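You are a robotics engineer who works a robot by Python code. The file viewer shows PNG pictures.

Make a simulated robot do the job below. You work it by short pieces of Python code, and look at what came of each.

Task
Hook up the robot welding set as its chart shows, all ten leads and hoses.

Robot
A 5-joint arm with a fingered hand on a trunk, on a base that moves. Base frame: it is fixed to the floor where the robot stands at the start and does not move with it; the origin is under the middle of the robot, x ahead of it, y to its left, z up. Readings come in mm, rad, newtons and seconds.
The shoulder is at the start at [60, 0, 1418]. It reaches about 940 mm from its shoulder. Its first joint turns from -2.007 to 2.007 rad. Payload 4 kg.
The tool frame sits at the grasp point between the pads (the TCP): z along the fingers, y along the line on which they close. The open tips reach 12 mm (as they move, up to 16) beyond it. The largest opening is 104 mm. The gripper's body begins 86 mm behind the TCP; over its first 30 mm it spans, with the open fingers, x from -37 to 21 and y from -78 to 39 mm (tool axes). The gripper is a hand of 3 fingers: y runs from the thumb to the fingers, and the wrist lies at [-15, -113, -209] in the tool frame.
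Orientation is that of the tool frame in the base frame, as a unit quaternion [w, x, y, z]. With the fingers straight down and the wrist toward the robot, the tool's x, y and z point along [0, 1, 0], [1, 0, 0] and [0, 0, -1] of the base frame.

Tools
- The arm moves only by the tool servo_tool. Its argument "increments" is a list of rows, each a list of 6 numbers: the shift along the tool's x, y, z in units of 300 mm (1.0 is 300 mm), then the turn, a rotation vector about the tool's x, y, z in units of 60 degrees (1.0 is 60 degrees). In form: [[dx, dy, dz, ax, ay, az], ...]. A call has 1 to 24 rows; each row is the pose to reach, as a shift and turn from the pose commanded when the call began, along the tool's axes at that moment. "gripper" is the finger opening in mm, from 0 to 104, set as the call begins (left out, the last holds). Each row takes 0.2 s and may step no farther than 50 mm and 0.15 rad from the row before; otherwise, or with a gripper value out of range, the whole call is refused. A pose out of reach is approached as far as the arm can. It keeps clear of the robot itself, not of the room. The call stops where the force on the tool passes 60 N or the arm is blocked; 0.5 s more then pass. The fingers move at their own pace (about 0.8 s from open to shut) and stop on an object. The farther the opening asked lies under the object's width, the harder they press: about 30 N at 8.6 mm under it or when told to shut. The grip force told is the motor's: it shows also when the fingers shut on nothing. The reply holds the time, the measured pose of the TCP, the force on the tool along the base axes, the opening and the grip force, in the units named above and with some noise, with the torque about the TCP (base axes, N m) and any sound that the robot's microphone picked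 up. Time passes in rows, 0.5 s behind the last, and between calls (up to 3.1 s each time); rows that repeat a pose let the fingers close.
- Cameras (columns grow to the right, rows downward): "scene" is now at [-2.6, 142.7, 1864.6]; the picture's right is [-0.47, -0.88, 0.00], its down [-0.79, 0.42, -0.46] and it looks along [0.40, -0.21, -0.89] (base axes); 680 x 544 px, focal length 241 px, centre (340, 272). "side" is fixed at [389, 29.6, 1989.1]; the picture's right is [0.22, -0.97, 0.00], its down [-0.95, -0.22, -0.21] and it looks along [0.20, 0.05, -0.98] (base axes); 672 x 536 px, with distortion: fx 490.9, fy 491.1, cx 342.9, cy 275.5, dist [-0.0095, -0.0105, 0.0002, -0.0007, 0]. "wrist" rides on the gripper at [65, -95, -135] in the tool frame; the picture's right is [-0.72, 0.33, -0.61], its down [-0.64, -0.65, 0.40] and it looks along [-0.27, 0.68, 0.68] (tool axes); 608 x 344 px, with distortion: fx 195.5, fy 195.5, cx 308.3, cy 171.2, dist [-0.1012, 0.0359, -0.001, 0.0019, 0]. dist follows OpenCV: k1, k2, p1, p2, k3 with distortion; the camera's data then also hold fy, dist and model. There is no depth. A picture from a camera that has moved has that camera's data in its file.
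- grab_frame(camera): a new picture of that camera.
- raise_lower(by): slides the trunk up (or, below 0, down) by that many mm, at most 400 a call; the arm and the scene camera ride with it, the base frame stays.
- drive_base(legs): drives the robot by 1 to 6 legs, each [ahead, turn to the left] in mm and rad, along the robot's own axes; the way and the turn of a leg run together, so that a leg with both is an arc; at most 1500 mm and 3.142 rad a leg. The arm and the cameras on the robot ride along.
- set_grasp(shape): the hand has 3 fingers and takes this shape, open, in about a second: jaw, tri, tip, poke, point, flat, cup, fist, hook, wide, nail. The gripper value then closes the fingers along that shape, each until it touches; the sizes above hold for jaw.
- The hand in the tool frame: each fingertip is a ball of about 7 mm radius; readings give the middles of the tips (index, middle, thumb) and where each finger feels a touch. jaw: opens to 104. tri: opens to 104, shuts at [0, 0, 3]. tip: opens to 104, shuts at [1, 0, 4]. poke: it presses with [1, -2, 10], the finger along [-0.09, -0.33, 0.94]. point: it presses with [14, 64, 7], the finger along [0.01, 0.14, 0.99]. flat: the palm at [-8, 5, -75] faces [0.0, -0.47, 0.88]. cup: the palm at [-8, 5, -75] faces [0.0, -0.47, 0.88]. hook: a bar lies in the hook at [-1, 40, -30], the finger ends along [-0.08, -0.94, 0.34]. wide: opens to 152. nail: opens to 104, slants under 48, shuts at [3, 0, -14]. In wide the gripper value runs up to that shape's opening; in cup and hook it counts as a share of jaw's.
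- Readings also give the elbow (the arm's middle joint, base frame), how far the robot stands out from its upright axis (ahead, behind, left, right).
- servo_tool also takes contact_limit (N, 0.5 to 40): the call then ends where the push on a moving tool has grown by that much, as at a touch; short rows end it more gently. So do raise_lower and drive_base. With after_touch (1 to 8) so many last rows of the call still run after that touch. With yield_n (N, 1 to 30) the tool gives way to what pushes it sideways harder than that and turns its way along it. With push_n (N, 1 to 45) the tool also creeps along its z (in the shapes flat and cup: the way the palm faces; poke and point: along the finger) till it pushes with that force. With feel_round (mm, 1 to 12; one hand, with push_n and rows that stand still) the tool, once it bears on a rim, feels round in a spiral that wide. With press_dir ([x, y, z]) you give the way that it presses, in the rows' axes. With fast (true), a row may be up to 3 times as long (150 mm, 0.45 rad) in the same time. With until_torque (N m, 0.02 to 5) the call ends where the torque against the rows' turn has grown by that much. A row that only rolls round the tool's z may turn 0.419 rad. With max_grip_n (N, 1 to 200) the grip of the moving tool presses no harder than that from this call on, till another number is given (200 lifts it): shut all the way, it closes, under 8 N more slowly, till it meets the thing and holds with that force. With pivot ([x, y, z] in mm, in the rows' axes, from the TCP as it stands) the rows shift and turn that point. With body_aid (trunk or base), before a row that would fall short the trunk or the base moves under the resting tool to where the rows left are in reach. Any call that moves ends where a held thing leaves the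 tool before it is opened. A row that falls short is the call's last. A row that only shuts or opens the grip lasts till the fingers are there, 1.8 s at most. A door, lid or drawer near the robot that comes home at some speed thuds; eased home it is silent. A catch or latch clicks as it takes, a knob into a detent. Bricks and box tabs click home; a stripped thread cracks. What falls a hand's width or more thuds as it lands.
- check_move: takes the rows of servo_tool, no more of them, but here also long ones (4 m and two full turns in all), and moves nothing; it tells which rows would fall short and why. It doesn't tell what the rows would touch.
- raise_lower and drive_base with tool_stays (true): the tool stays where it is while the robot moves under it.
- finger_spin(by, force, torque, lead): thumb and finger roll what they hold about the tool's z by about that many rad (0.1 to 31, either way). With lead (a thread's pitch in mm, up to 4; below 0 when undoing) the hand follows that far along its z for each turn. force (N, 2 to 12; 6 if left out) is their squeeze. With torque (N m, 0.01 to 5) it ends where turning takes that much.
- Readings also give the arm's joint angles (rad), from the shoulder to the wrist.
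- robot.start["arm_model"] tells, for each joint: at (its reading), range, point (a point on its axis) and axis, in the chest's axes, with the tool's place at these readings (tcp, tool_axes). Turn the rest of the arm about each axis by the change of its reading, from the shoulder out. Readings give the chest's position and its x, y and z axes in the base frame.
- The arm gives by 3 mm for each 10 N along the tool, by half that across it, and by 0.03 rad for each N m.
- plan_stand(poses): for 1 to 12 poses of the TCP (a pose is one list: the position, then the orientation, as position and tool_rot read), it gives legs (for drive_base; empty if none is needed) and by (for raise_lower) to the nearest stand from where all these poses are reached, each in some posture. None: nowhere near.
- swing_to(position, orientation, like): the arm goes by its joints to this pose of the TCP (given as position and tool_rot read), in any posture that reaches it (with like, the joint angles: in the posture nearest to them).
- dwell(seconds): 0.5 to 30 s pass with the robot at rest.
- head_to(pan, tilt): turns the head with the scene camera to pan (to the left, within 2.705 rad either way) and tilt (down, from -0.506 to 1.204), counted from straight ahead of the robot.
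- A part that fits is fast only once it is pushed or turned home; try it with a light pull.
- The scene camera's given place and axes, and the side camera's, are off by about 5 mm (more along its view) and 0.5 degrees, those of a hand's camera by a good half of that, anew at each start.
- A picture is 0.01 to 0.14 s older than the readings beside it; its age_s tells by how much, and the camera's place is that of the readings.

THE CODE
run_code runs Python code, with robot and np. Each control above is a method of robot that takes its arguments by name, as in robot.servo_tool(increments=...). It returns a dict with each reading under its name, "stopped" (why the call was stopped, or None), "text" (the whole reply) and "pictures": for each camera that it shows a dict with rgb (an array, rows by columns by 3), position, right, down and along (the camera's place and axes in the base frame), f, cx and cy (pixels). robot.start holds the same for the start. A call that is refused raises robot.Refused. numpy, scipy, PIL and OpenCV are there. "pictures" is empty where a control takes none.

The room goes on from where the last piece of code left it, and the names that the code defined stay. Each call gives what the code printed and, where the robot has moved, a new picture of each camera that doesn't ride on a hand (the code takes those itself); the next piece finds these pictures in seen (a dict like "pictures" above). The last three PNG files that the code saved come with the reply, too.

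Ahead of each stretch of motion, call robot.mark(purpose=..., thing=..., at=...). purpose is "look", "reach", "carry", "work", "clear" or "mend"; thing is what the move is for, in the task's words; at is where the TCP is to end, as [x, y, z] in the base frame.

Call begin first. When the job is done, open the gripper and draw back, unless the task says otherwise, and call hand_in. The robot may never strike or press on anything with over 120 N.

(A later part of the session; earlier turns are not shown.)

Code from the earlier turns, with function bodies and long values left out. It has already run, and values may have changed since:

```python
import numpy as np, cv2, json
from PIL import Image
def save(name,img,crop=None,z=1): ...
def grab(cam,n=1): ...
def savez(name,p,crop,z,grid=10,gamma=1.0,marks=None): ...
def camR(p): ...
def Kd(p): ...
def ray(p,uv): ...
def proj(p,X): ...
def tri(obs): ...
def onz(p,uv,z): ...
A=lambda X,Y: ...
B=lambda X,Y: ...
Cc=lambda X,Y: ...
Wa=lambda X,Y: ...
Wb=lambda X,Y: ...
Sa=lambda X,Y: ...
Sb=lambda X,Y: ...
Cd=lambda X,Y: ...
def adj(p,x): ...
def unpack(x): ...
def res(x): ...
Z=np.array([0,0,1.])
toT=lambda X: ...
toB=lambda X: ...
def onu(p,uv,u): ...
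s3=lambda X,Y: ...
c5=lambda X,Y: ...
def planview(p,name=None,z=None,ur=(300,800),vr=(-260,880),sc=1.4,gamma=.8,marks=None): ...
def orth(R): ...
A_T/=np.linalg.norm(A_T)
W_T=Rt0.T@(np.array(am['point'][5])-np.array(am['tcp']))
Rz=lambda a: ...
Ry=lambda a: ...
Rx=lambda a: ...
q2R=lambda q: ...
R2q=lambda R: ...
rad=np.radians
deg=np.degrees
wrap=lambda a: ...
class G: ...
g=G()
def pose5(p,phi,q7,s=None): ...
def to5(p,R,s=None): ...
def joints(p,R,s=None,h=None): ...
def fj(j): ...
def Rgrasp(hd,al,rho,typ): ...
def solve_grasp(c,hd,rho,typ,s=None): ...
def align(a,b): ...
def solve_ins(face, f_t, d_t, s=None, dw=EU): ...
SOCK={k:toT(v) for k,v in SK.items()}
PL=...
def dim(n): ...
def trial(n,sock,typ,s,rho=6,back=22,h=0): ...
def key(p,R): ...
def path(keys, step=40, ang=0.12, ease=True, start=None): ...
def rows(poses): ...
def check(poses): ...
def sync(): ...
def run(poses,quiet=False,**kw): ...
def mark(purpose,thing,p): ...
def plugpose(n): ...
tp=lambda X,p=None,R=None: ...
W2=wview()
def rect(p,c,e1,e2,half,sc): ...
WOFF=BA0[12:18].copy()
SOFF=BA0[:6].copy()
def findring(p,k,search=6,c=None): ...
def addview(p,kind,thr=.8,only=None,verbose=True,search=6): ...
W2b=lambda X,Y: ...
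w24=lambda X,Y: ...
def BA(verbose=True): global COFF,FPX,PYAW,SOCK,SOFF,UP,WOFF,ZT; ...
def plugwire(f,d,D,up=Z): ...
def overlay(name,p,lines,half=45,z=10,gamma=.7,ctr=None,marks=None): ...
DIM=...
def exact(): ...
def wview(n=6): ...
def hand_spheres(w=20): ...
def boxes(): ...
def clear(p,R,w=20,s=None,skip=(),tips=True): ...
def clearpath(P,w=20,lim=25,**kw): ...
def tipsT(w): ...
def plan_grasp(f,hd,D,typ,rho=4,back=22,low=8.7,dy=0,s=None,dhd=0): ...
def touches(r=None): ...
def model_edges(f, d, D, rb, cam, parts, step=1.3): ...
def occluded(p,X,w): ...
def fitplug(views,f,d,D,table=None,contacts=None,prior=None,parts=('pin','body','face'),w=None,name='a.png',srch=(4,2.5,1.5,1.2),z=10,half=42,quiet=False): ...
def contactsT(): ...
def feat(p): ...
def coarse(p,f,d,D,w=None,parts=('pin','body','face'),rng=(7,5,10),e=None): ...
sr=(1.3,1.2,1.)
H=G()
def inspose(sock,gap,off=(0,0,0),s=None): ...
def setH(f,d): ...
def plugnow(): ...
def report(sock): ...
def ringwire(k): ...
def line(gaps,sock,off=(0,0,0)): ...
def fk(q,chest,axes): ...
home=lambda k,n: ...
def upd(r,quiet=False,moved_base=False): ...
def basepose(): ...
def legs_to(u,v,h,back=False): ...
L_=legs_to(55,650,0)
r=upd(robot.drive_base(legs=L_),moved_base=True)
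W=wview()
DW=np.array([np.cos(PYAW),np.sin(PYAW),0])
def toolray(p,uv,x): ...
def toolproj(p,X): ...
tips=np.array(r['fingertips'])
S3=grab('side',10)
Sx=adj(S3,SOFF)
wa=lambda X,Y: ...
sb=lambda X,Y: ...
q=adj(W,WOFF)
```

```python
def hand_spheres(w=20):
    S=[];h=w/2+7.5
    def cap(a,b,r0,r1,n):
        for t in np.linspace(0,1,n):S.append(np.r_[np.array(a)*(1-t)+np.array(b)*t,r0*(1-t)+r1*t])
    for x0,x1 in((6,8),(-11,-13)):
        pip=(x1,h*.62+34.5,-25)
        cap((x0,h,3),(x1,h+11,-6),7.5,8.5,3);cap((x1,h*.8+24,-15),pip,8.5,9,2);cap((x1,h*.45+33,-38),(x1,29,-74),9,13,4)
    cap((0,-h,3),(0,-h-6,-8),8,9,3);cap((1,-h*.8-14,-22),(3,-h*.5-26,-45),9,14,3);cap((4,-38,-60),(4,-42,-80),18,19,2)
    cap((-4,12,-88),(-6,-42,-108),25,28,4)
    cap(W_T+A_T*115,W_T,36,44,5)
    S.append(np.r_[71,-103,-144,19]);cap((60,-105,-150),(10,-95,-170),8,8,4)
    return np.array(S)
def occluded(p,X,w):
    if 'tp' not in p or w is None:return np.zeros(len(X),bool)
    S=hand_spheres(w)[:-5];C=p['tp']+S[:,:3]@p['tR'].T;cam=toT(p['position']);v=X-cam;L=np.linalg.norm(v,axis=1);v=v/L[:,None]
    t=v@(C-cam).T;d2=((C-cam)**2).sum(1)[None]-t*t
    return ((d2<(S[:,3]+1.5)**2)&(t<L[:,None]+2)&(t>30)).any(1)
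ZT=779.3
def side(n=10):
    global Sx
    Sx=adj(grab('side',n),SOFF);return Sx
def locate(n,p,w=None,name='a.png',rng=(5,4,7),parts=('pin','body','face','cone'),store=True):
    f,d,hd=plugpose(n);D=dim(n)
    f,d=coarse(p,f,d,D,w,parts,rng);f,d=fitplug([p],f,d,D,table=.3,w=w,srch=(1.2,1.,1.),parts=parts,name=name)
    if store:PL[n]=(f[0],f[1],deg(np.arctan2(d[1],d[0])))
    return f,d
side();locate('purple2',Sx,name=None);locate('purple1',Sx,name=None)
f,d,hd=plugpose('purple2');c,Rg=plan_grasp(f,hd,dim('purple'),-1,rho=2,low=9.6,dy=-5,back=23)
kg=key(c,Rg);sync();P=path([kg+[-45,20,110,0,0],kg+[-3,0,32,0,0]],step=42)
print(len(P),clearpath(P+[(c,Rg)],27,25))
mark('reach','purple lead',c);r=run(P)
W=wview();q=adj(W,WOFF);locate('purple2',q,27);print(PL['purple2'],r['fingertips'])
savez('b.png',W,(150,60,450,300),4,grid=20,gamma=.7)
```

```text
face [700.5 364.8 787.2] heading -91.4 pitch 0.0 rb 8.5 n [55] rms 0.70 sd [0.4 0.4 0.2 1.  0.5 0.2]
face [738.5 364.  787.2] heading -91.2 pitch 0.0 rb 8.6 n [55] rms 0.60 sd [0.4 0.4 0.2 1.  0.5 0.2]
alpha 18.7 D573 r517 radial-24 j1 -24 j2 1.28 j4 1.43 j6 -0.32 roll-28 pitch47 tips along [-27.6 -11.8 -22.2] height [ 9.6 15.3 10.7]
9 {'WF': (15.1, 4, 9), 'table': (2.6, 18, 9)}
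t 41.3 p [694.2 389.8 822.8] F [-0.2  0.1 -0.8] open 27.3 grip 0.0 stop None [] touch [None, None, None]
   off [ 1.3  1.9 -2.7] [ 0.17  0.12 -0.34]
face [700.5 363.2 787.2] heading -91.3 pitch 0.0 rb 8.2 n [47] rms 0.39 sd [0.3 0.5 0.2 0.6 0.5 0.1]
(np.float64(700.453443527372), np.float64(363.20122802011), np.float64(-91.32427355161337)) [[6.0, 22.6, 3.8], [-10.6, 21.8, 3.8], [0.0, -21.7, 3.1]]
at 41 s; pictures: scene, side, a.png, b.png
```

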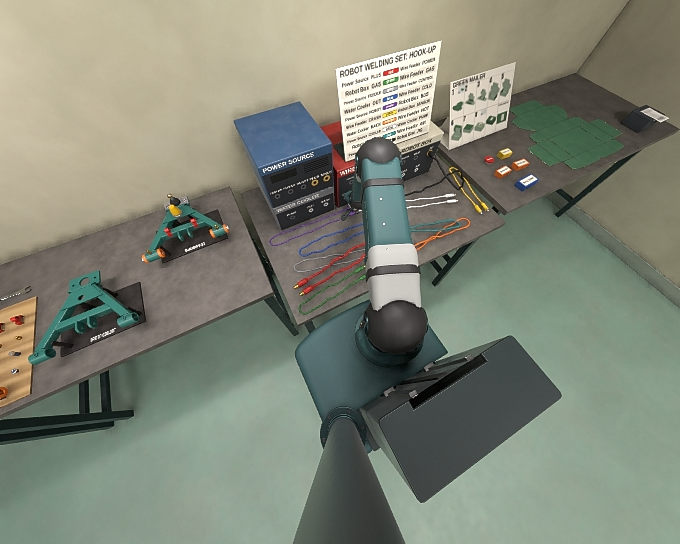

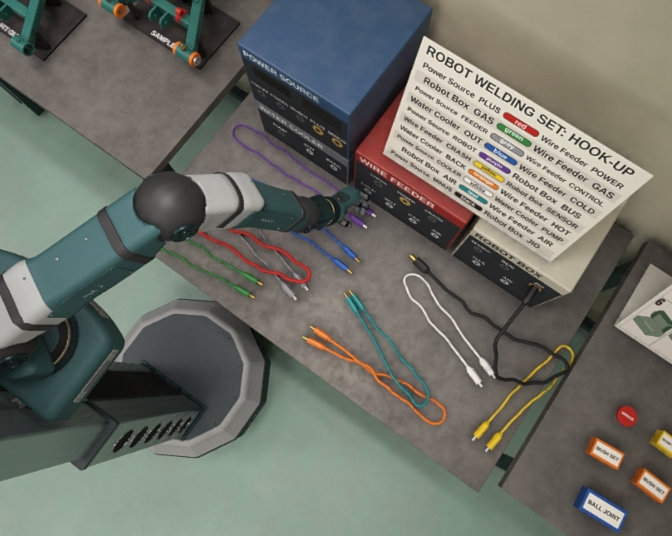

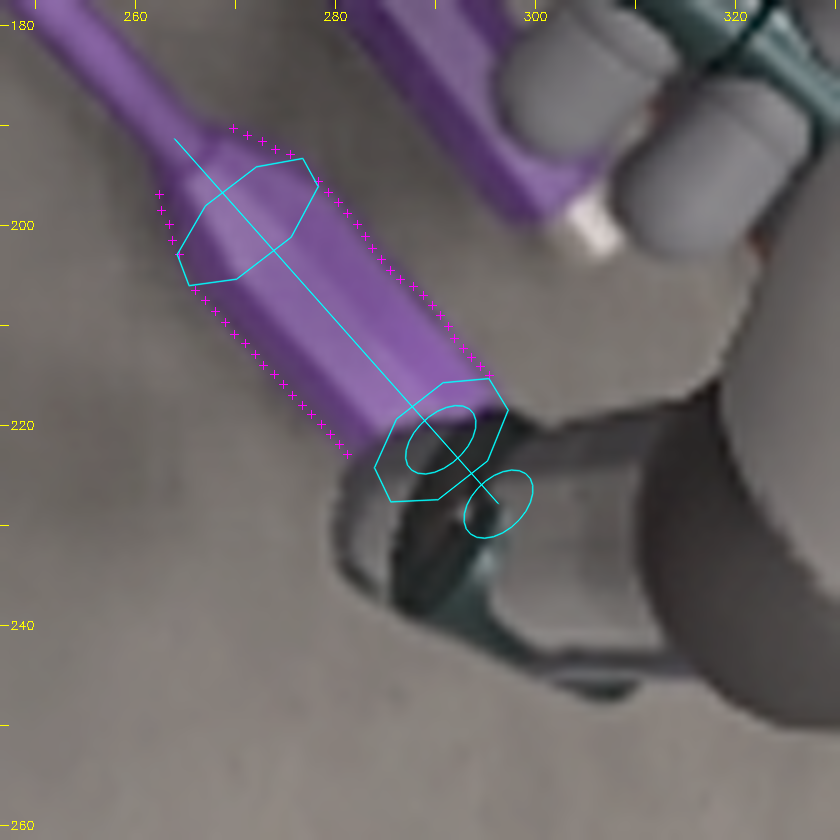

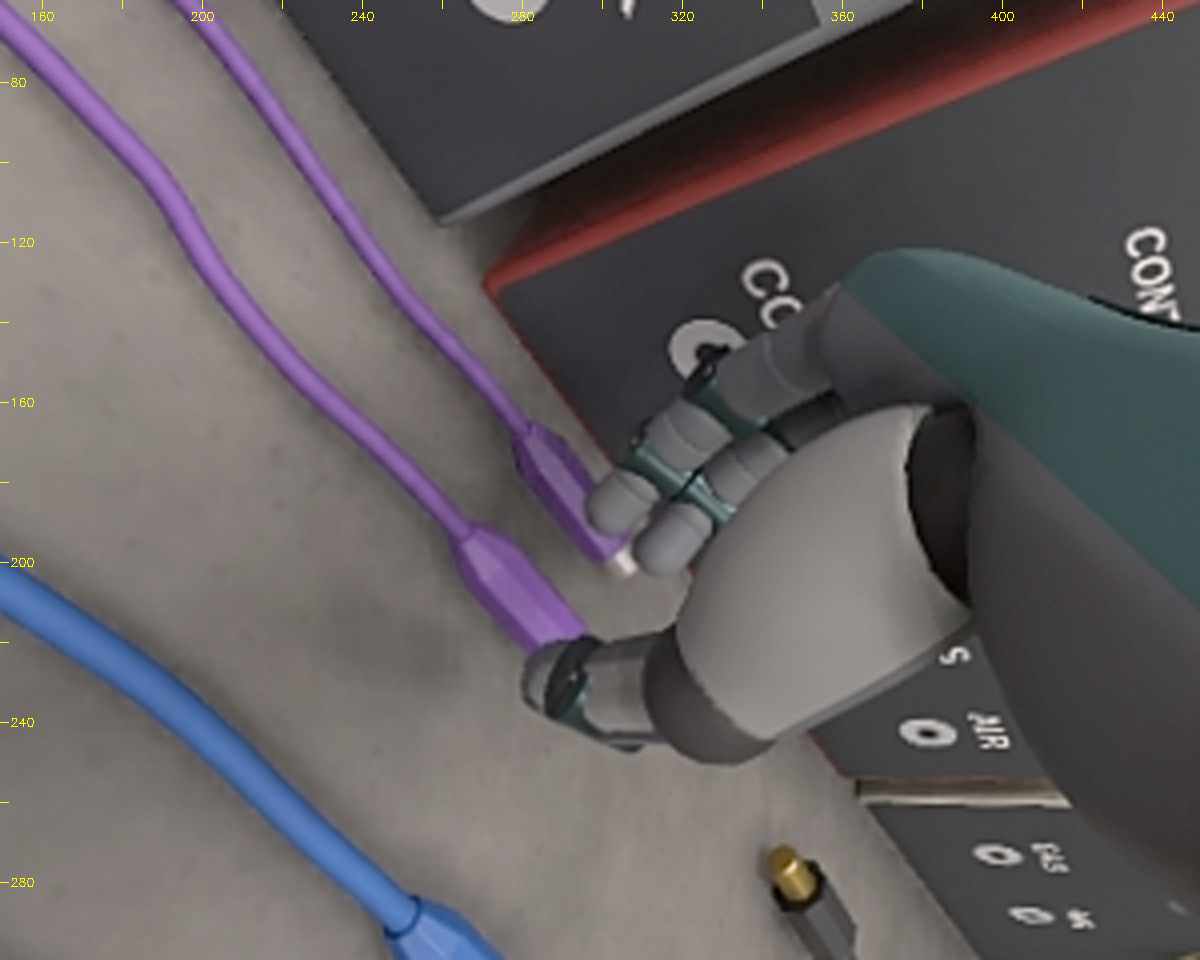

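```python
PL['purple2']=(700.5,364.3,-91.3)
def descend(c,Rg,rake=0,w=None):
    sync();yh=Rg[:,1]*[1,1,0];yh/=np.linalg.norm(yh);k=key(c,Rg)
    ks=[k+[0,0,12,0,0]]+([k+np.r_[-yh*rake*.25+Z*4.5,0,0]] if rake else [])+[k+np.r_[-yh*rake,0,0]]
    P=[(k_[:3],pose5(k_[:3],k_[3],k_[4])) for k_ in ks]
    if g.p[2]-c[2]>40:P=path([ks[0]],step=25,ease=False)[:-1]+P
    return run(P,**({} if w is None else {'gripper':w}))
def close():
    r=run([(g.cp,g.cR)],gripper=0);print('tips',r['fingertips']);return r
f,d,hd=plugpose('purple2');c,Rg=plan_grasp(f,hd,dim('purple'),-1,rho=2,low=9.8,dy=-5,back=23)
r=descend(c,Rg,4)
if abs(g.F[2])<5:close()
W=wview();q=adj(W,WOFF);side()
f1,d1=coarse(Sx,f+[-8,0,0],d,dim('purple'),None,('pin','face'),(6,3,8));print(f1,d1)
im1=overlay(None,q,plugwire(f1,d1,dim('purple')),half=42,z=10);im2=overlay(None,Sx,plugwire(f1,d1,dim('purple')),half=21,z=20)
Image.fromarray(np.hstack([im1,im2])).save('a.png')
```

```text
alpha 18.9 D573 r517 radial-24 j1 -25 j2 1.28 j4 1.43 j6 -0.32 roll-28 pitch47 tips along [-27.6 -11.8 -22.2] height [ 9.8 15.5 10.9]
t 42.3 p [691.4 386.8 795.1] F [0.2 0.2 0.4] open 27.7 grip 0.1 stop None [] touch [None, None, None]
   off [-0.5 -0.7  1.5] [-0.51 -0.05  0.15]
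t 43.6 p [691.3 386.7 795.7] F [-0.7  1.2  0.3] open 7.5 grip 30.3 stop None ['mean force: [0.26, 0.03, 0.52]'] touch [[7.7, 8.2, 3.9], [-13.2, 7.9, 10.3], [0.7, -6.6, 4.2]]
   off [-0.6 -0.8  2. ] [-0.52 -0.08  0.15]
tips [[7.6, 12.4, 3.8], [-10.7, 10.7, 3.5], [0.4, -12.0, 2.9]]
[691.997 365.221 787.2  ] [-0.058 -0.998  0.   ]
at 44 s; pictures: scene, side, a.png
```

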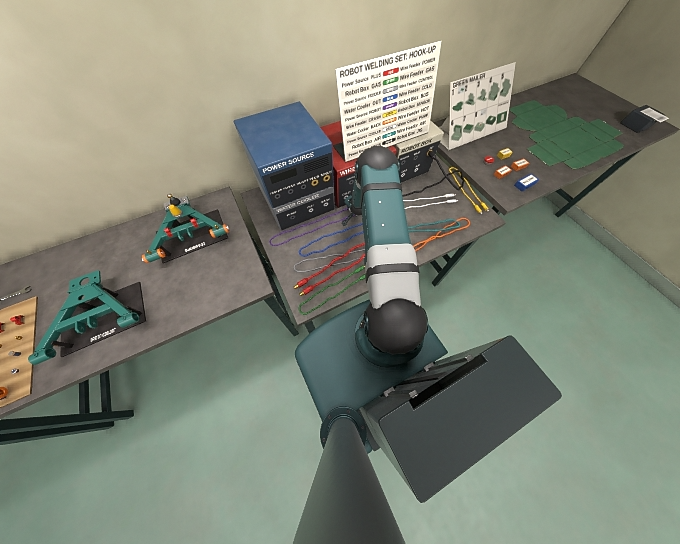

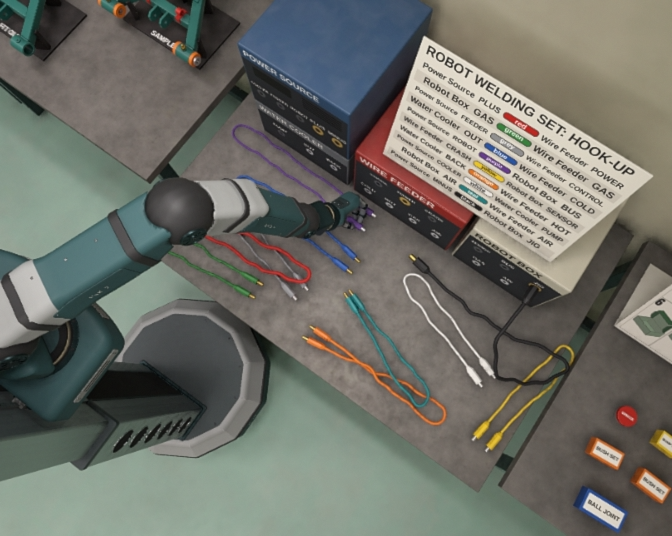

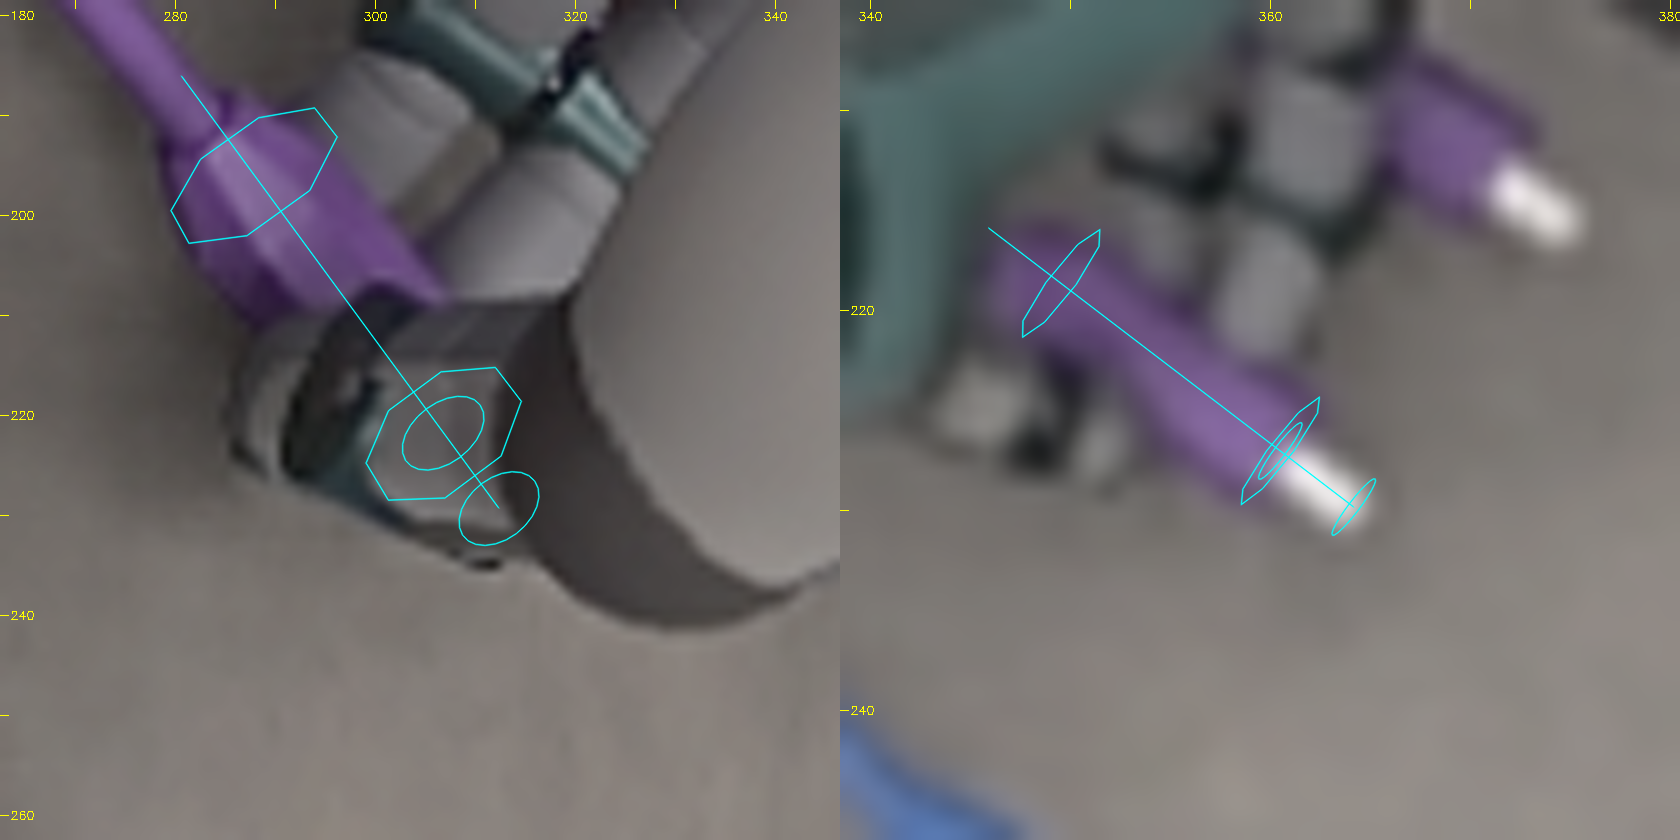

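```python
for D in DIM.values():D.update(L=36,CL=12,cr=3.5,rb=D['r']*1.05)
def model_edges(f,d,D,rb,cam,parts,step=1.3):
    w=f-cam;n=w-(w@d)*d;dist=np.linalg.norm(n);n/=dist;e=np.cross(d,n);Pn=[];Tn=[];Lb=[];L=D['L'];CL=D['CL']
    def sil(r,sg):return r*(sg*e*np.sqrt(1-(r/dist)**2)-n*r/dist)
    for sg in(1,-1):
        if 'pin' in parts:
            for t in np.linspace(.2,.88,int(11/step)):Pn.append(f+t*D['pin']*d+sil(D['pr'],sg));Tn.append(d);Lb.append(0)
        if 'body' in parts:
            for t in np.linspace(.05,.95,int(25/step)):Pn.append(f-t*L*d+sil(rb,sg));Tn.append(d);Lb.append(1)
        if 'cone' in parts:
            rc=D['cr'];sl=(rb-rc)/CL
            # tangent lines of the cone as seen from the camera
            ap=f-(L+rb/sl)*d;v=cam-ap;h_=-(v@d);rr=np.linalg.norm(v+h_*d);cs=np.clip(-h_*sl/rr,-.9,.9);dirn=sg*e*np.sqrt(1-cs*cs)-n*cs
            for t in np.linspace(.15,.7,5):
                Pn.append(f-(L+CL*t)*d+dirn*(rb*(1-t)+rc*t));Tn.append(-CL*d+dirn*(rc-rb));Lb.append(4)
    def arc(c,r,angs,lb):
        sg=-1 if ((cam-c)@d<0) else 1
        for a in angs:
            Pn.append(c+r*(np.sin(a)*e-sg*np.cos(a)*n*-1));Tn.append(np.cos(a)*e-sg*np.sin(a)*n);Lb.append(lb)
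    def arc(c,r,angs,lb):
        sg=1   # the far half of a front rim is outline when seen from the front, the near half when seen from behind
        sg=-1 if ((cam-c)@d<0) else 1
        for a in angs:
            Pn.append(c+r*(np.sin(a)*e+sg*np.cos(a)*n));Tn.append(np.cos(a)*e-sg*np.sin(a)*n);Lb.append(lb)
    if 'pin' in parts:arc(f+D['pin']*d,D['pr'],np.arcsin(np.linspace(-.7,.7,7)),2)
    if 'face' in parts:
        a=np.arcsin(np.linspace((D['pr']+1)/D['r'],.9,3));arc(f,rb,np.r_[a,-a],3)
    return np.array(Pn),np.array(Tn),np.array(Lb)
def plugwire(f,d,D,up=Z):
    e1=np.cross(d,up);e1/=np.linalg.norm(e1);e2=np.cross(e1,d)
    a=np.linspace(0,2*np.pi,25);ci=(np.outer(np.cos(a),e1)+np.outer(np.sin(a),e2))
    return [f+ci*D['rb'],f-D['L']*d+ci*D['rb'],f+D['pin']*d+ci*D['pr'],f-(D['L']+D['CL'])*d+ci*D['cr'],np.array([f-48*d,f+D['pin']*d])]
q2=adj(W2,WOFF+np.r_[-1.28,.34,.1,0,0,0]);ims=[]
for n,pl in (('purple2',(700.5,364.3,-91.3)),('blue1',(617,331,-99)),('black1',(703.6,282,90.5))):
    f_=np.array([pl[0],pl[1],ZT+dim(n)['r']]);d_=np.array([np.cos(rad(pl[2])),np.sin(rad(pl[2])),0])
    f_,d_=coarse(q2,f_,d_,dim(n),34,('pin','body','face'),(3,3,4));f_,d_=fitplug([q2],f_,d_,dim(n),table=.3,w=34,srch=sr,name=None)
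    e=np.cross(d_,f_-toT(q2['position']));e/=np.linalg.norm(e)
    im,X,Y=rect(q2,f_-15*d_,d_,e,42,12);im=(255*(np.clip(im,0,255)/255)**.7).astype(np.uint8)[12*24:12*60].copy()
    for t in range(-55,26,5):
        x=int((t+15+42)*12);cv2.line(im,(x,0),(x,12),(255,255,0),1);cv2.putText(im,str(t),(x-12,26),0,.45,(255,255,0),1)
    for t in range(-15,16,5):
        y=int((t+18)*12);cv2.line(im,(0,y),(12,y),(255,255,0),1);cv2.putText(im,str(t),(14,y+4),0,.45,(255,255,0),1)
    ims.append(im)
Image.fromarray(np.vstack(ims)).save('a.png')
```

```text
face [700.9 366.2 787.2] heading -91.2 pitch -0.1 rb 8.2 n [61] rms 0.40 sd [0.2 0.3 0.2 0.6 0.5 0.1]
face [618.2 331.4 786.3] heading -99.2 pitch -0.0 rb 7.7 n [63] rms 0.45 sd [0.1 0.2 0.2 0.3 0.5 0.1]
face [705.3 282.5 789.5] heading 89.1 pitch -0.1 rb 11.1 n [67] rms 0.55 sd [0.2 0.3 0.2 0.6 0.5 0.1]
at 44 s; pictures: a.png
```

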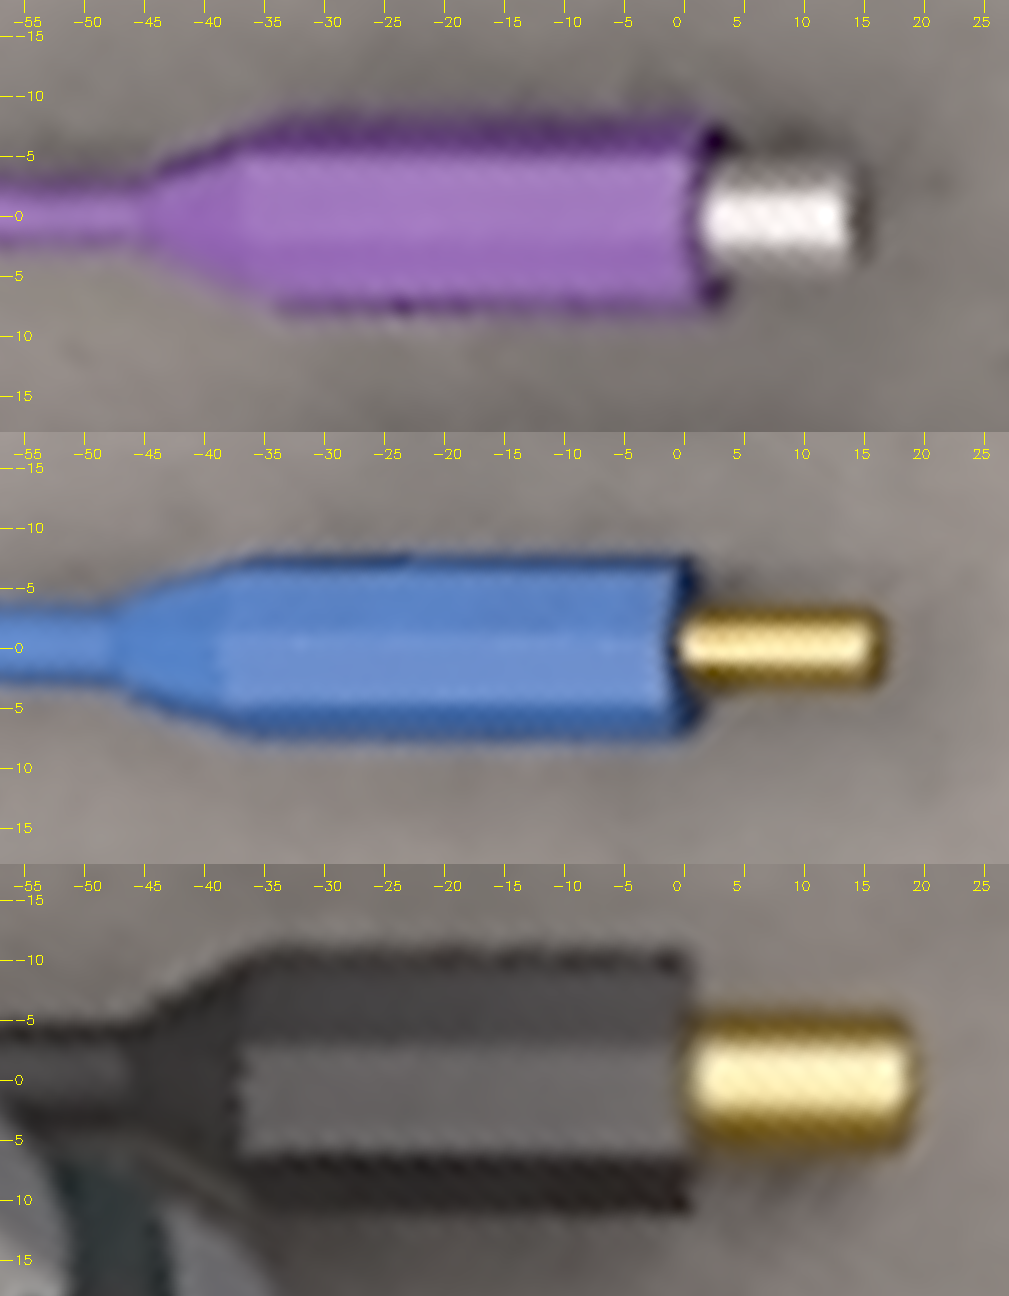

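```python
DIM['p'].update(pin=18,pr=6,cr=4.3,CL=10,rb=10.8);DIM['h'].update(pin=16,pr=3.5,cr=3.2,CL=10,rb=7.5);DIM['d'].update(pin=12,pr=4.5,cr=2.6,CL=10,rb=8.25)
import inspect
_me=model_edges
def model_edges(f,d,D,rb,cam,parts,step=1.3):
    X,T_,Lb=_me(f,d,D,rb,cam,parts,step)
    w=f-cam;n=w-(w@d)*d;n/=np.linalg.norm(n)
    for i in np.where((Lb==2)|(Lb==3))[0]:   # always use the near half of the rims
        h_=(X[i]-f)@n
        if h_>0:X[i]-=2*h_*n;T_[i]-=2*(T_[i]@n)*n
    return X,T_,Lb
def occluded(p,X,w):
    if w is None:return np.zeros(len(X),bool)
    S=hand_spheres(w);pp,RR=(p['tp'],p['tR']) if 'tp' in p else (g.p,g.R)
    if 'tp' in p:S=S[:-5]
    else:
        j=joints(pp,RR);fa=[np.r_[RR.T@(j['w']*(1-t)+j['elb']*t-pp),r_] for t,r_ in((.1,46),(.2,48),(.35,50),(.5,52),(.65,55),(.8,58),(1,65))];S=np.vstack([S,fa])
    C=pp+S[:,:3]@RR.T;cam=toT(p['position']);v=X-cam;L=np.linalg.norm(v,axis=1);v=v/L[:,None]
    t=v@(C-cam).T;d2=((C-cam)**2).sum(1)[None]-t*t
    o=((d2<(S[:,3]+1.0)**2)&(t<L[:,None]+2)&(t>30)).any(1)
    # the boxes
    for k,(lo,hi) in boxes().items():
        if k=='table':continue
        t0=(np.array(lo)-cam)/v;t1=(np.array(hi)-cam)/v;tn=np.minimum(t0,t1).max(1);tf=np.maximum(t0,t1).min(1)
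        o|=(tn<tf)&(tn<L)&(tf>0)
    return o
ALL=('pin','body','face','cone')
fa,da=fitplug([q,Sx],f1,d1,dim('purple'),table=1.5,w=10,srch=(1.5,1.2,1,1),parts=ALL)
setH(fa,da);H.n='purple2';print(H.f,H.d,[np.linalg.norm(np.cross(c_-fa,da)).round(1) for c_ in contactsT()],[np.linalg.norm(np.cross(g.p+g.R@c_-fa,da)).round(1) for c_ in g.r['fingertips']])
p1,R1=inspose('PS_ROBOT',0);print(fj(joints(p1,R1)),clearpath([(p1,R1)],10,40))
```

```text
face [691.5 362.6 787.4] heading -94.6 pitch 2.7 rb 8.1 n [25, 32] rms 0.83 sd [0.6 0.6 0.8 1.9 2.3 0.1]
[-19.99    0.477  15.889] [-0.957 -0.056  0.285] [np.float64(7.0), np.float64(7.7), np.float64(9.9)] [np.float64(10.9), np.float64(13.2), np.float64(15.3)]
D602 r601 radial-1 j1 -2 j2 0.94 j4 1.28 j6 0.72 roll-104 pitch79 {'PS': (4.5, 30, 0)}
at 44 s; pictures: a.png
```

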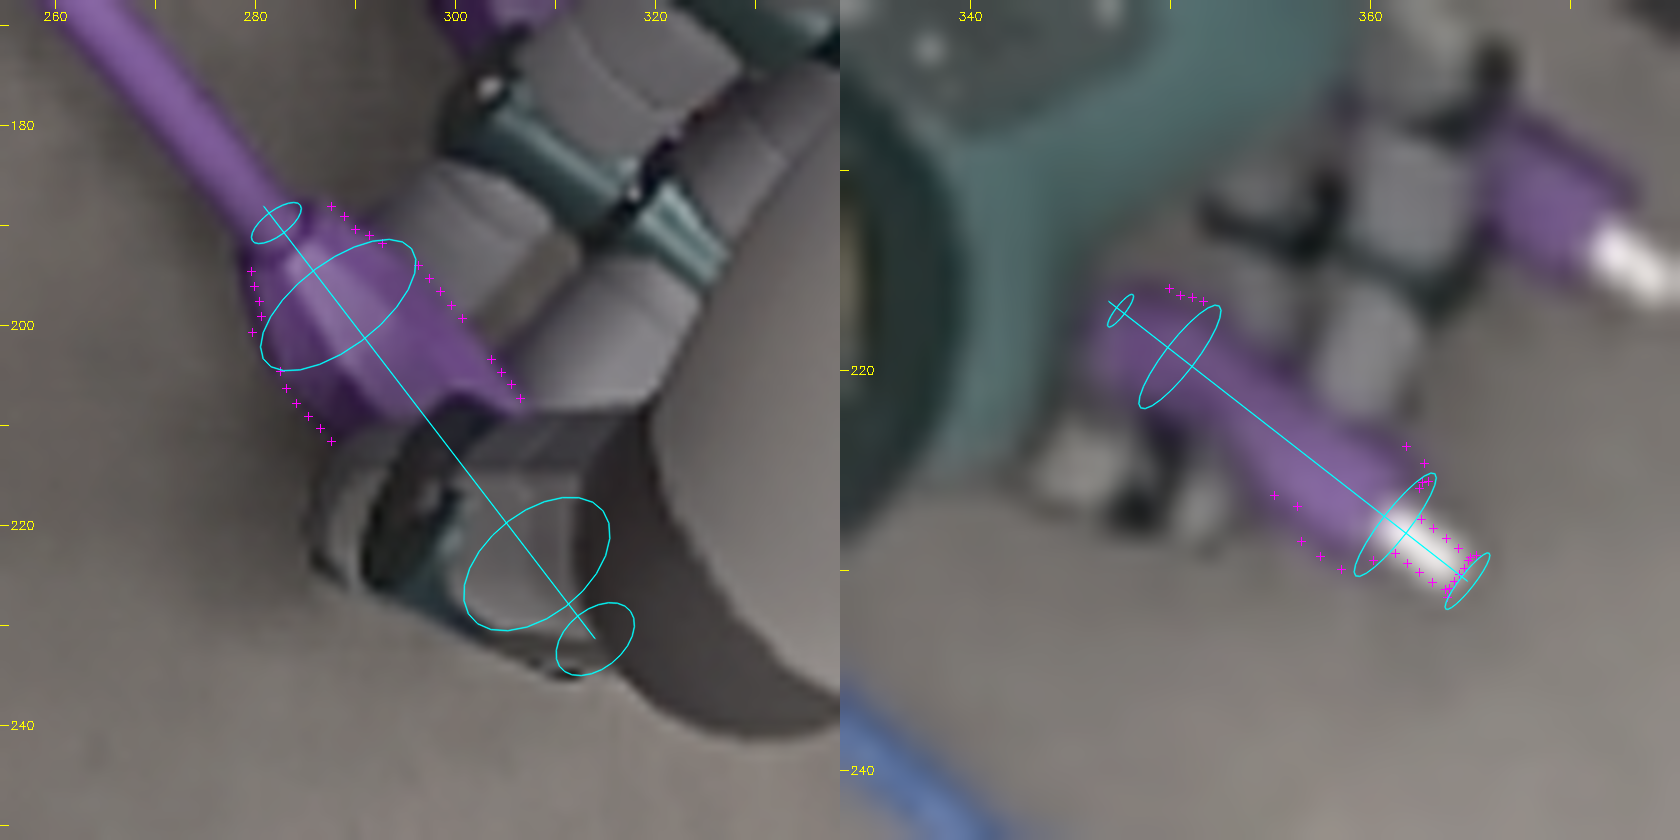

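```python
sync();c,Rg=plan_grasp(fa+[0,1.5,0],rad(-93),dim('purple'),-1,rho=3.5,low=8.0,dy=0,back=23.5);print(c-g.p)
mark('mend','purple lead',c)
r=run([(g.cp,g.cR),((g.cp+c)/2,Rg),(c,Rg)],gripper=21)
close()
W=wview();q=adj(W,WOFF);side()
f1,d1=coarse(Sx,fa*[1,1,0]+[0,0,ZT+7.9],da*[1,1,0]/np.linalg.norm(da[:2]),dim('purple'),12,ALL,(4,3,8))
fa,da=fitplug([q,Sx],f1,d1,dim('purple'),table=1.,w=12,srch=(2,1.5,1.2,1),parts=ALL)
setH(fa,da);print(H.f,H.d,[np.linalg.norm(np.cross(c_-fa,da)).round(1) for c_ in contactsT()],[np.linalg.norm(np.cross(g.p+g.R@c_-fa,da)).round(1) for c_ in g.r['fingertips']])
```

```text
alpha 18.0 D569 r510 radial-24 j1 -25 j2 1.29 j4 1.45 j6 -0.36 roll-26 pitch46 tips along [-28.2 -12.3 -22.8] height [ 8.  13.5  8.3]
[ 1.319  0.832 -4.304]
t 45.3 p [692.3 387.4 792.7] F [-1.8  0.5  6.3] open 22.3 grip 0.1 stop None [] touch [None, None, [1.7, -22.5, 12.3]]
   off [-0.3 -0.1  1.3] [ 0.11  0.3  -0.18]
t 46.0 p [693.1 387.9 795.1] F [ 1.2 -0.4  6.6] open 8.6 grip 1.3 stop None ['mean force: [-0.37, 0.47, 6.15]'] touch [[9.3, 12.9, 10.6], [-9.7, 6.2, 6.6], [-0.4, -14.5, 8.0]]
   off [0.5 0.4 3.8] [-0.05 -0.08 -0.22]
tips [[5.3, 13.4, 4.0], [-11.3, 12.0, 5.0], [-0.6, -15.2, 4.1]]
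face [690.8 362.8 787. ] heading -98.2 pitch 1.1 rb 8.3 n [25, 33] rms 0.71 sd [0.5 0.5 0.6 1.5 1.7 0.1]
[-21.468  -1.36   15.485] [-0.954 -0.085  0.286] [np.float64(12.3), np.float64(8.2), np.float64(15.0)] [np.float64(12.7), np.float64(14.2), np.float64(16.5)]
at 46 s; pictures: scene, side, a.png
```

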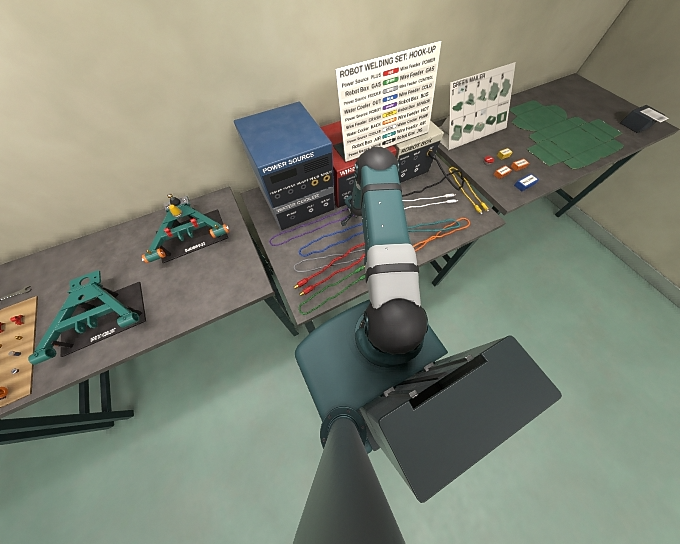

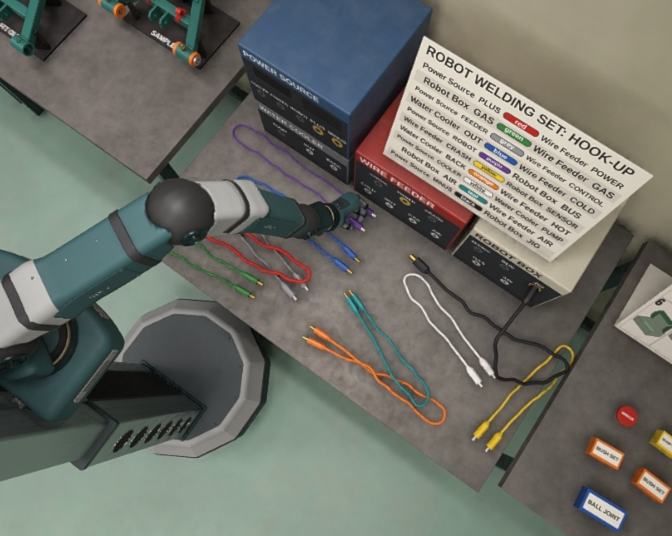

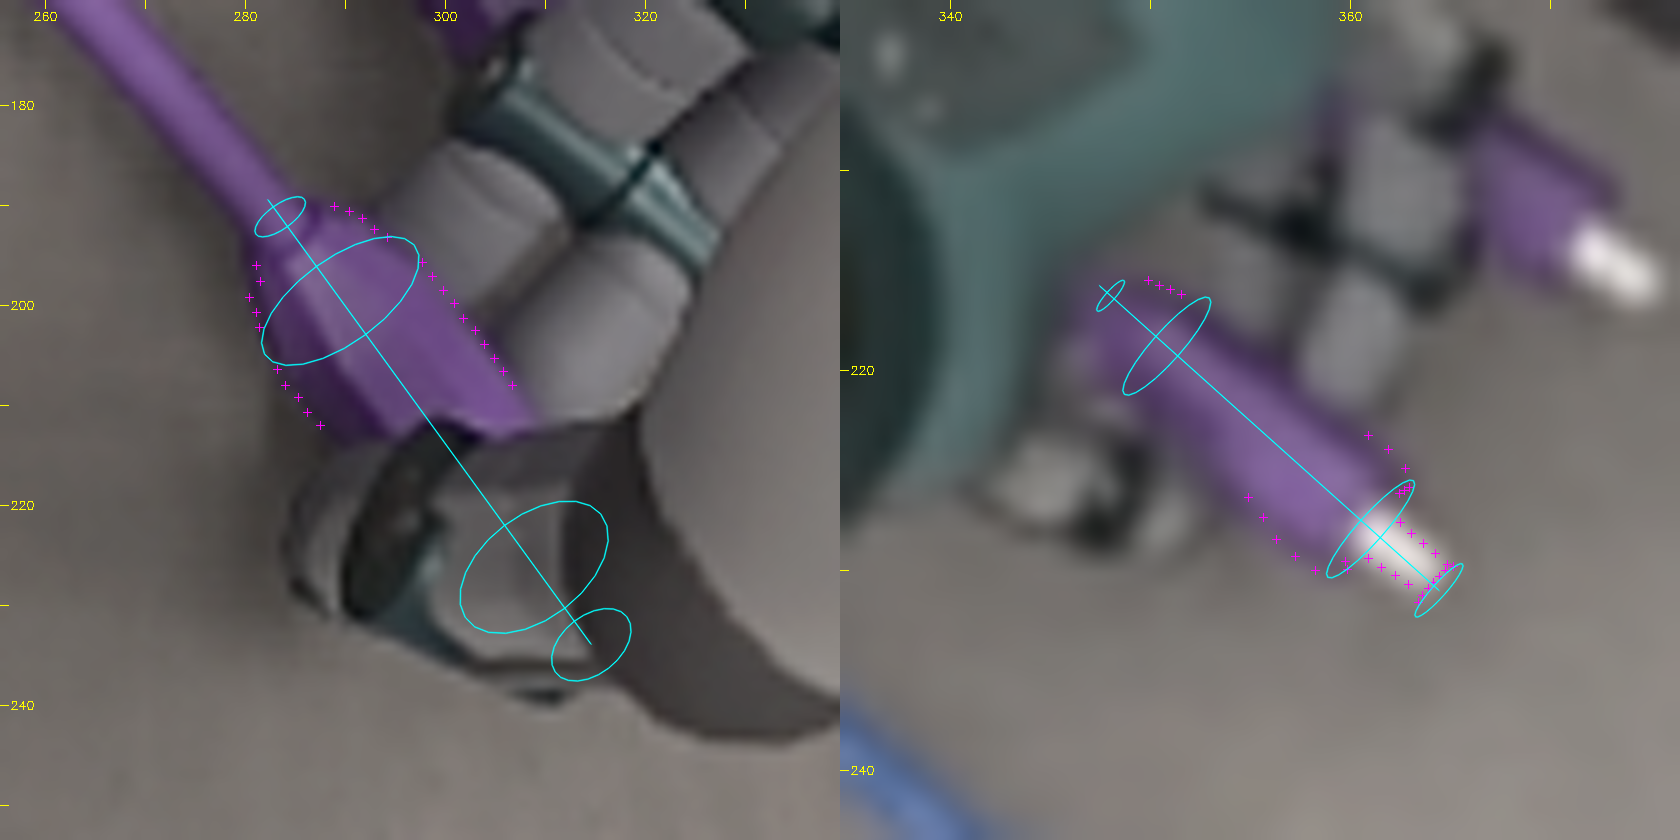

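```python
r=upd(robot.dwell(seconds=.5));print(r['fingertips'])
W=wview();q=adj(W,WOFF);side()
fa,da=fitplug([q,Sx],fa,da,dim('purple'),table=1.,w=12,srch=(2,1.5,1.2,1),parts=ALL)
setH(fa,da);print(H.f,H.d,[np.linalg.norm(np.cross(c_-fa,da)).round(1) for c_ in contactsT()],[np.linalg.norm(np.cross(g.p+g.R@c_-fa,da)).round(1) for c_ in g.r['fingertips']])
print([(c_[2]-ZT).round(1) for c_ in contactsT()],[((g.p+g.R@c_)[2]-ZT).round(1) for c_ in g.r['fingertips']],np.mean(g.camlog,0),np.std(g.camlog,0),len(g.camlog))
```

```text
t 46.5 p [694.4 387.5 793. ] F [0.1 0.1 6.5] open 8.7 grip 29.9 stop None ['mean force: [0.63, -0.51, 6.34]'] touch [[5.3, 7.8, 4.2], [-10.1, 6.8, 6.1], [-1.0, -7.9, 3.0]]
[[5.8, 11.7, 4.7], [-10.7, 11.3, 4.2], [-0.9, -13.0, 3.0]]
face [691.6 363.1 787. ] heading -97.4 pitch 1.2 rb 8.1 n [25, 35] rms 0.74 sd [0.5 0.5 0.6 1.5 1.7 0.1]
[-21.5    -1.772  13.112] [-0.956 -0.07   0.285] [np.float64(7.6), np.float64(8.4), np.float64(8.6)] [np.float64(11.4), np.float64(13.3), np.float64(13.3)]
[np.float64(8.5), np.float64(11.4), np.float64(10.6)] [np.float64(8.1), np.float64(13.7), np.float64(10.3)] [  64.89   -94.294 -134.541   -0.001    0.002   -0.001] [0.939 1.124 1.006 0.002 0.002 0.001] 25
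at 47 s; pictures: scene, side, a.png
```

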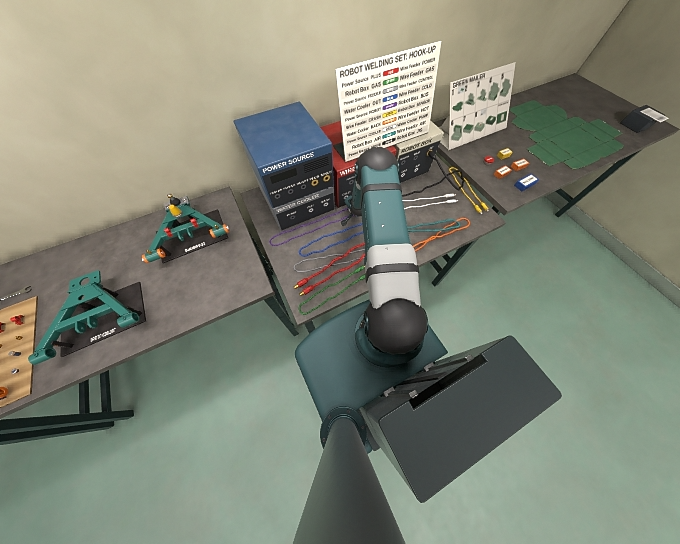

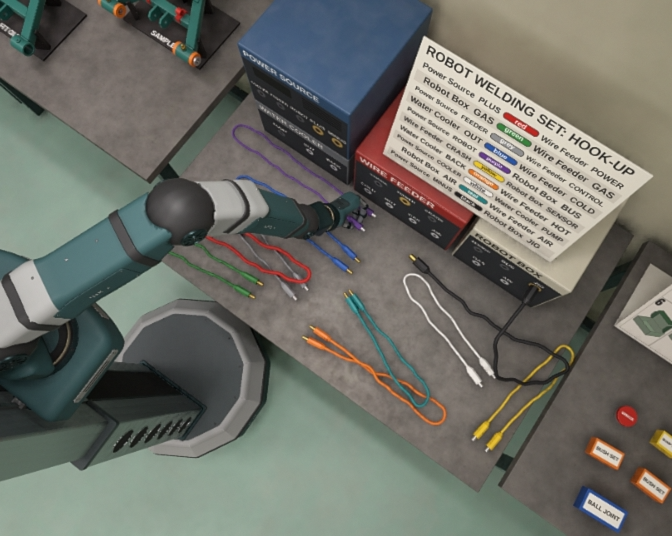

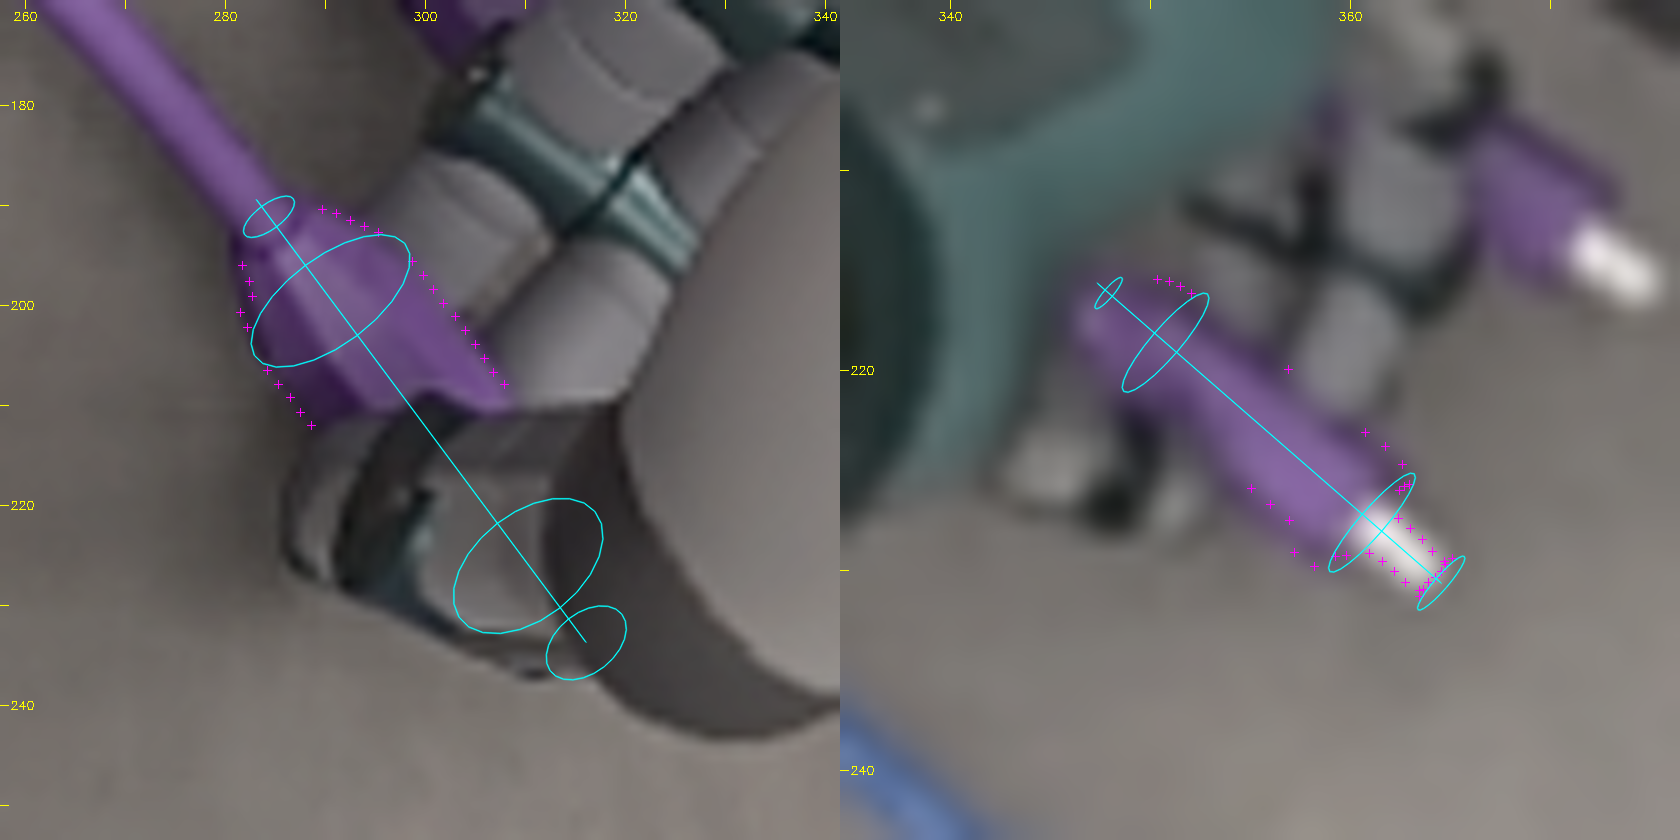

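```python
CAMP=np.array([64.9,-94.3,-134.55]);pf=plugnow();exact();setH(*pf)
H.tilt=0
def inspose(sock,gap,off=(0,0,0),s=None):
    t=rad(H.tilt);dw=DW*np.cos(t)+Z*np.sin(t);pin=dim(H.n)['pin']
    return solve_ins(SOCK[sock]-DW*gap+off-Z*np.sin(t)*pin*.6,H.f,H.d,s,dw)
H.tilt=2
p1,R1=inspose('PS_ROBOT',0);print(fj(joints(p1,R1)),clearpath([(p1,R1)],10,40))
sync();kc=key(g.p,g.R);k0=key(*inspose('PS_ROBOT',30))
P=path([kc+[-8,0,45,0,0],np.r_[655,480,930,kc[3:]*.45+k0[3:]*.55],k0+[-22,-8,-3,0,0],k0],step=42)
print(len(P),clearpath(P,10,30),check(P)[:30])
mark('carry','purple lead',p1);r=run(P);print(r['fingertips'])
def look(sock=None,name='a.png',w=12,parts=ALL,usecontacts=True,srch=(2,1.5,1.2,1),upd_=True,pri=(1.5,.1),sideview=True,init=None):
    global q,W
    W=wview();q=adj(W,WOFF);side();f0,d0=plugnow();D=dim(H.n)
    f1,d1=coarse(q,f0,d0,D,w,parts,(4,3,8),e=np.cross(d0,f0-toT(q['position']))) if init is None else init
    prior=lambda f,d:np.r_[(f-22*d-(f0-22*d0))/pri[0],(d-d0)/pri[1]]
    f,d=fitplug([q,Sx] if sideview else [q],f1,d1,D,contacts=contactsT() if usecontacts else None,prior=prior,w=w,srch=srch,parts=parts,name=name)
    print('  moved in hand: face',(g.R.T@(f-f0)).round(1),'axis',deg(g.R.T@(d-d0)).round(1),'contacts',[np.linalg.norm(np.cross(c_-f,d)).round(1) for c_ in contactsT()])
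    if upd_:setH(f,d)
    if sock:report(sock)
    return f,d
Hs=(H.f.copy(),H.d.copy());report('PS_ROBOT');look('PS_ROBOT')
savez('b.png',W,(0,0,608,344),2.2,grid=20,gamma=.7)
```

```text
D595 r595 radial-1 j1 -2 j2 0.93 j4 1.32 j6 0.67 roll-105 pitch77 {'PS': (6.3, 9, 0)}
20 {'WF': (25.0, 4, 0), 'table': (22.9, 18, 0)} every row is in reach
fingerti
t 50.9 p [711.2 599.  988.8] F [-0.2 -0.9 -0.2] open 6.9 grip 21.3 stop None [] touch [[5.5, 7.6, 2.7], [-11.3, 6.8, 8.4], [-1.2, -8.0, 2.9]]
   off [-1.4  0.5  1.3] [-0.03  0.05  0.35]
[[7.3, 12.5, 4.6], [-11.1, 10.2, 4.3], [-0.7, -11.5, 2.6]]
tip-socket [-19.4   0.7   1.4] face gap 31.4 yaw 0.3 pitch 1.9
face [733.9 592.6 983.3] heading -3.5 pitch -2.4 rb 8.2 n [25, 44] rms 0.71 sd [0.3 0.4 0.8 0.8 1.7 0.1]
  moved in hand: face [ 2.4 -0.4  2. ] axis [ 2.  -0.3  5.5] contacts [np.float64(8.4), np.float64(9.3), np.float64(8.2)]
tip-socket [-21.1  -2.2  -1.2] face gap 33.1 yaw -3.6 pitch -2.4
at 51 s; pictures: scene, side, a.png, b.png
```

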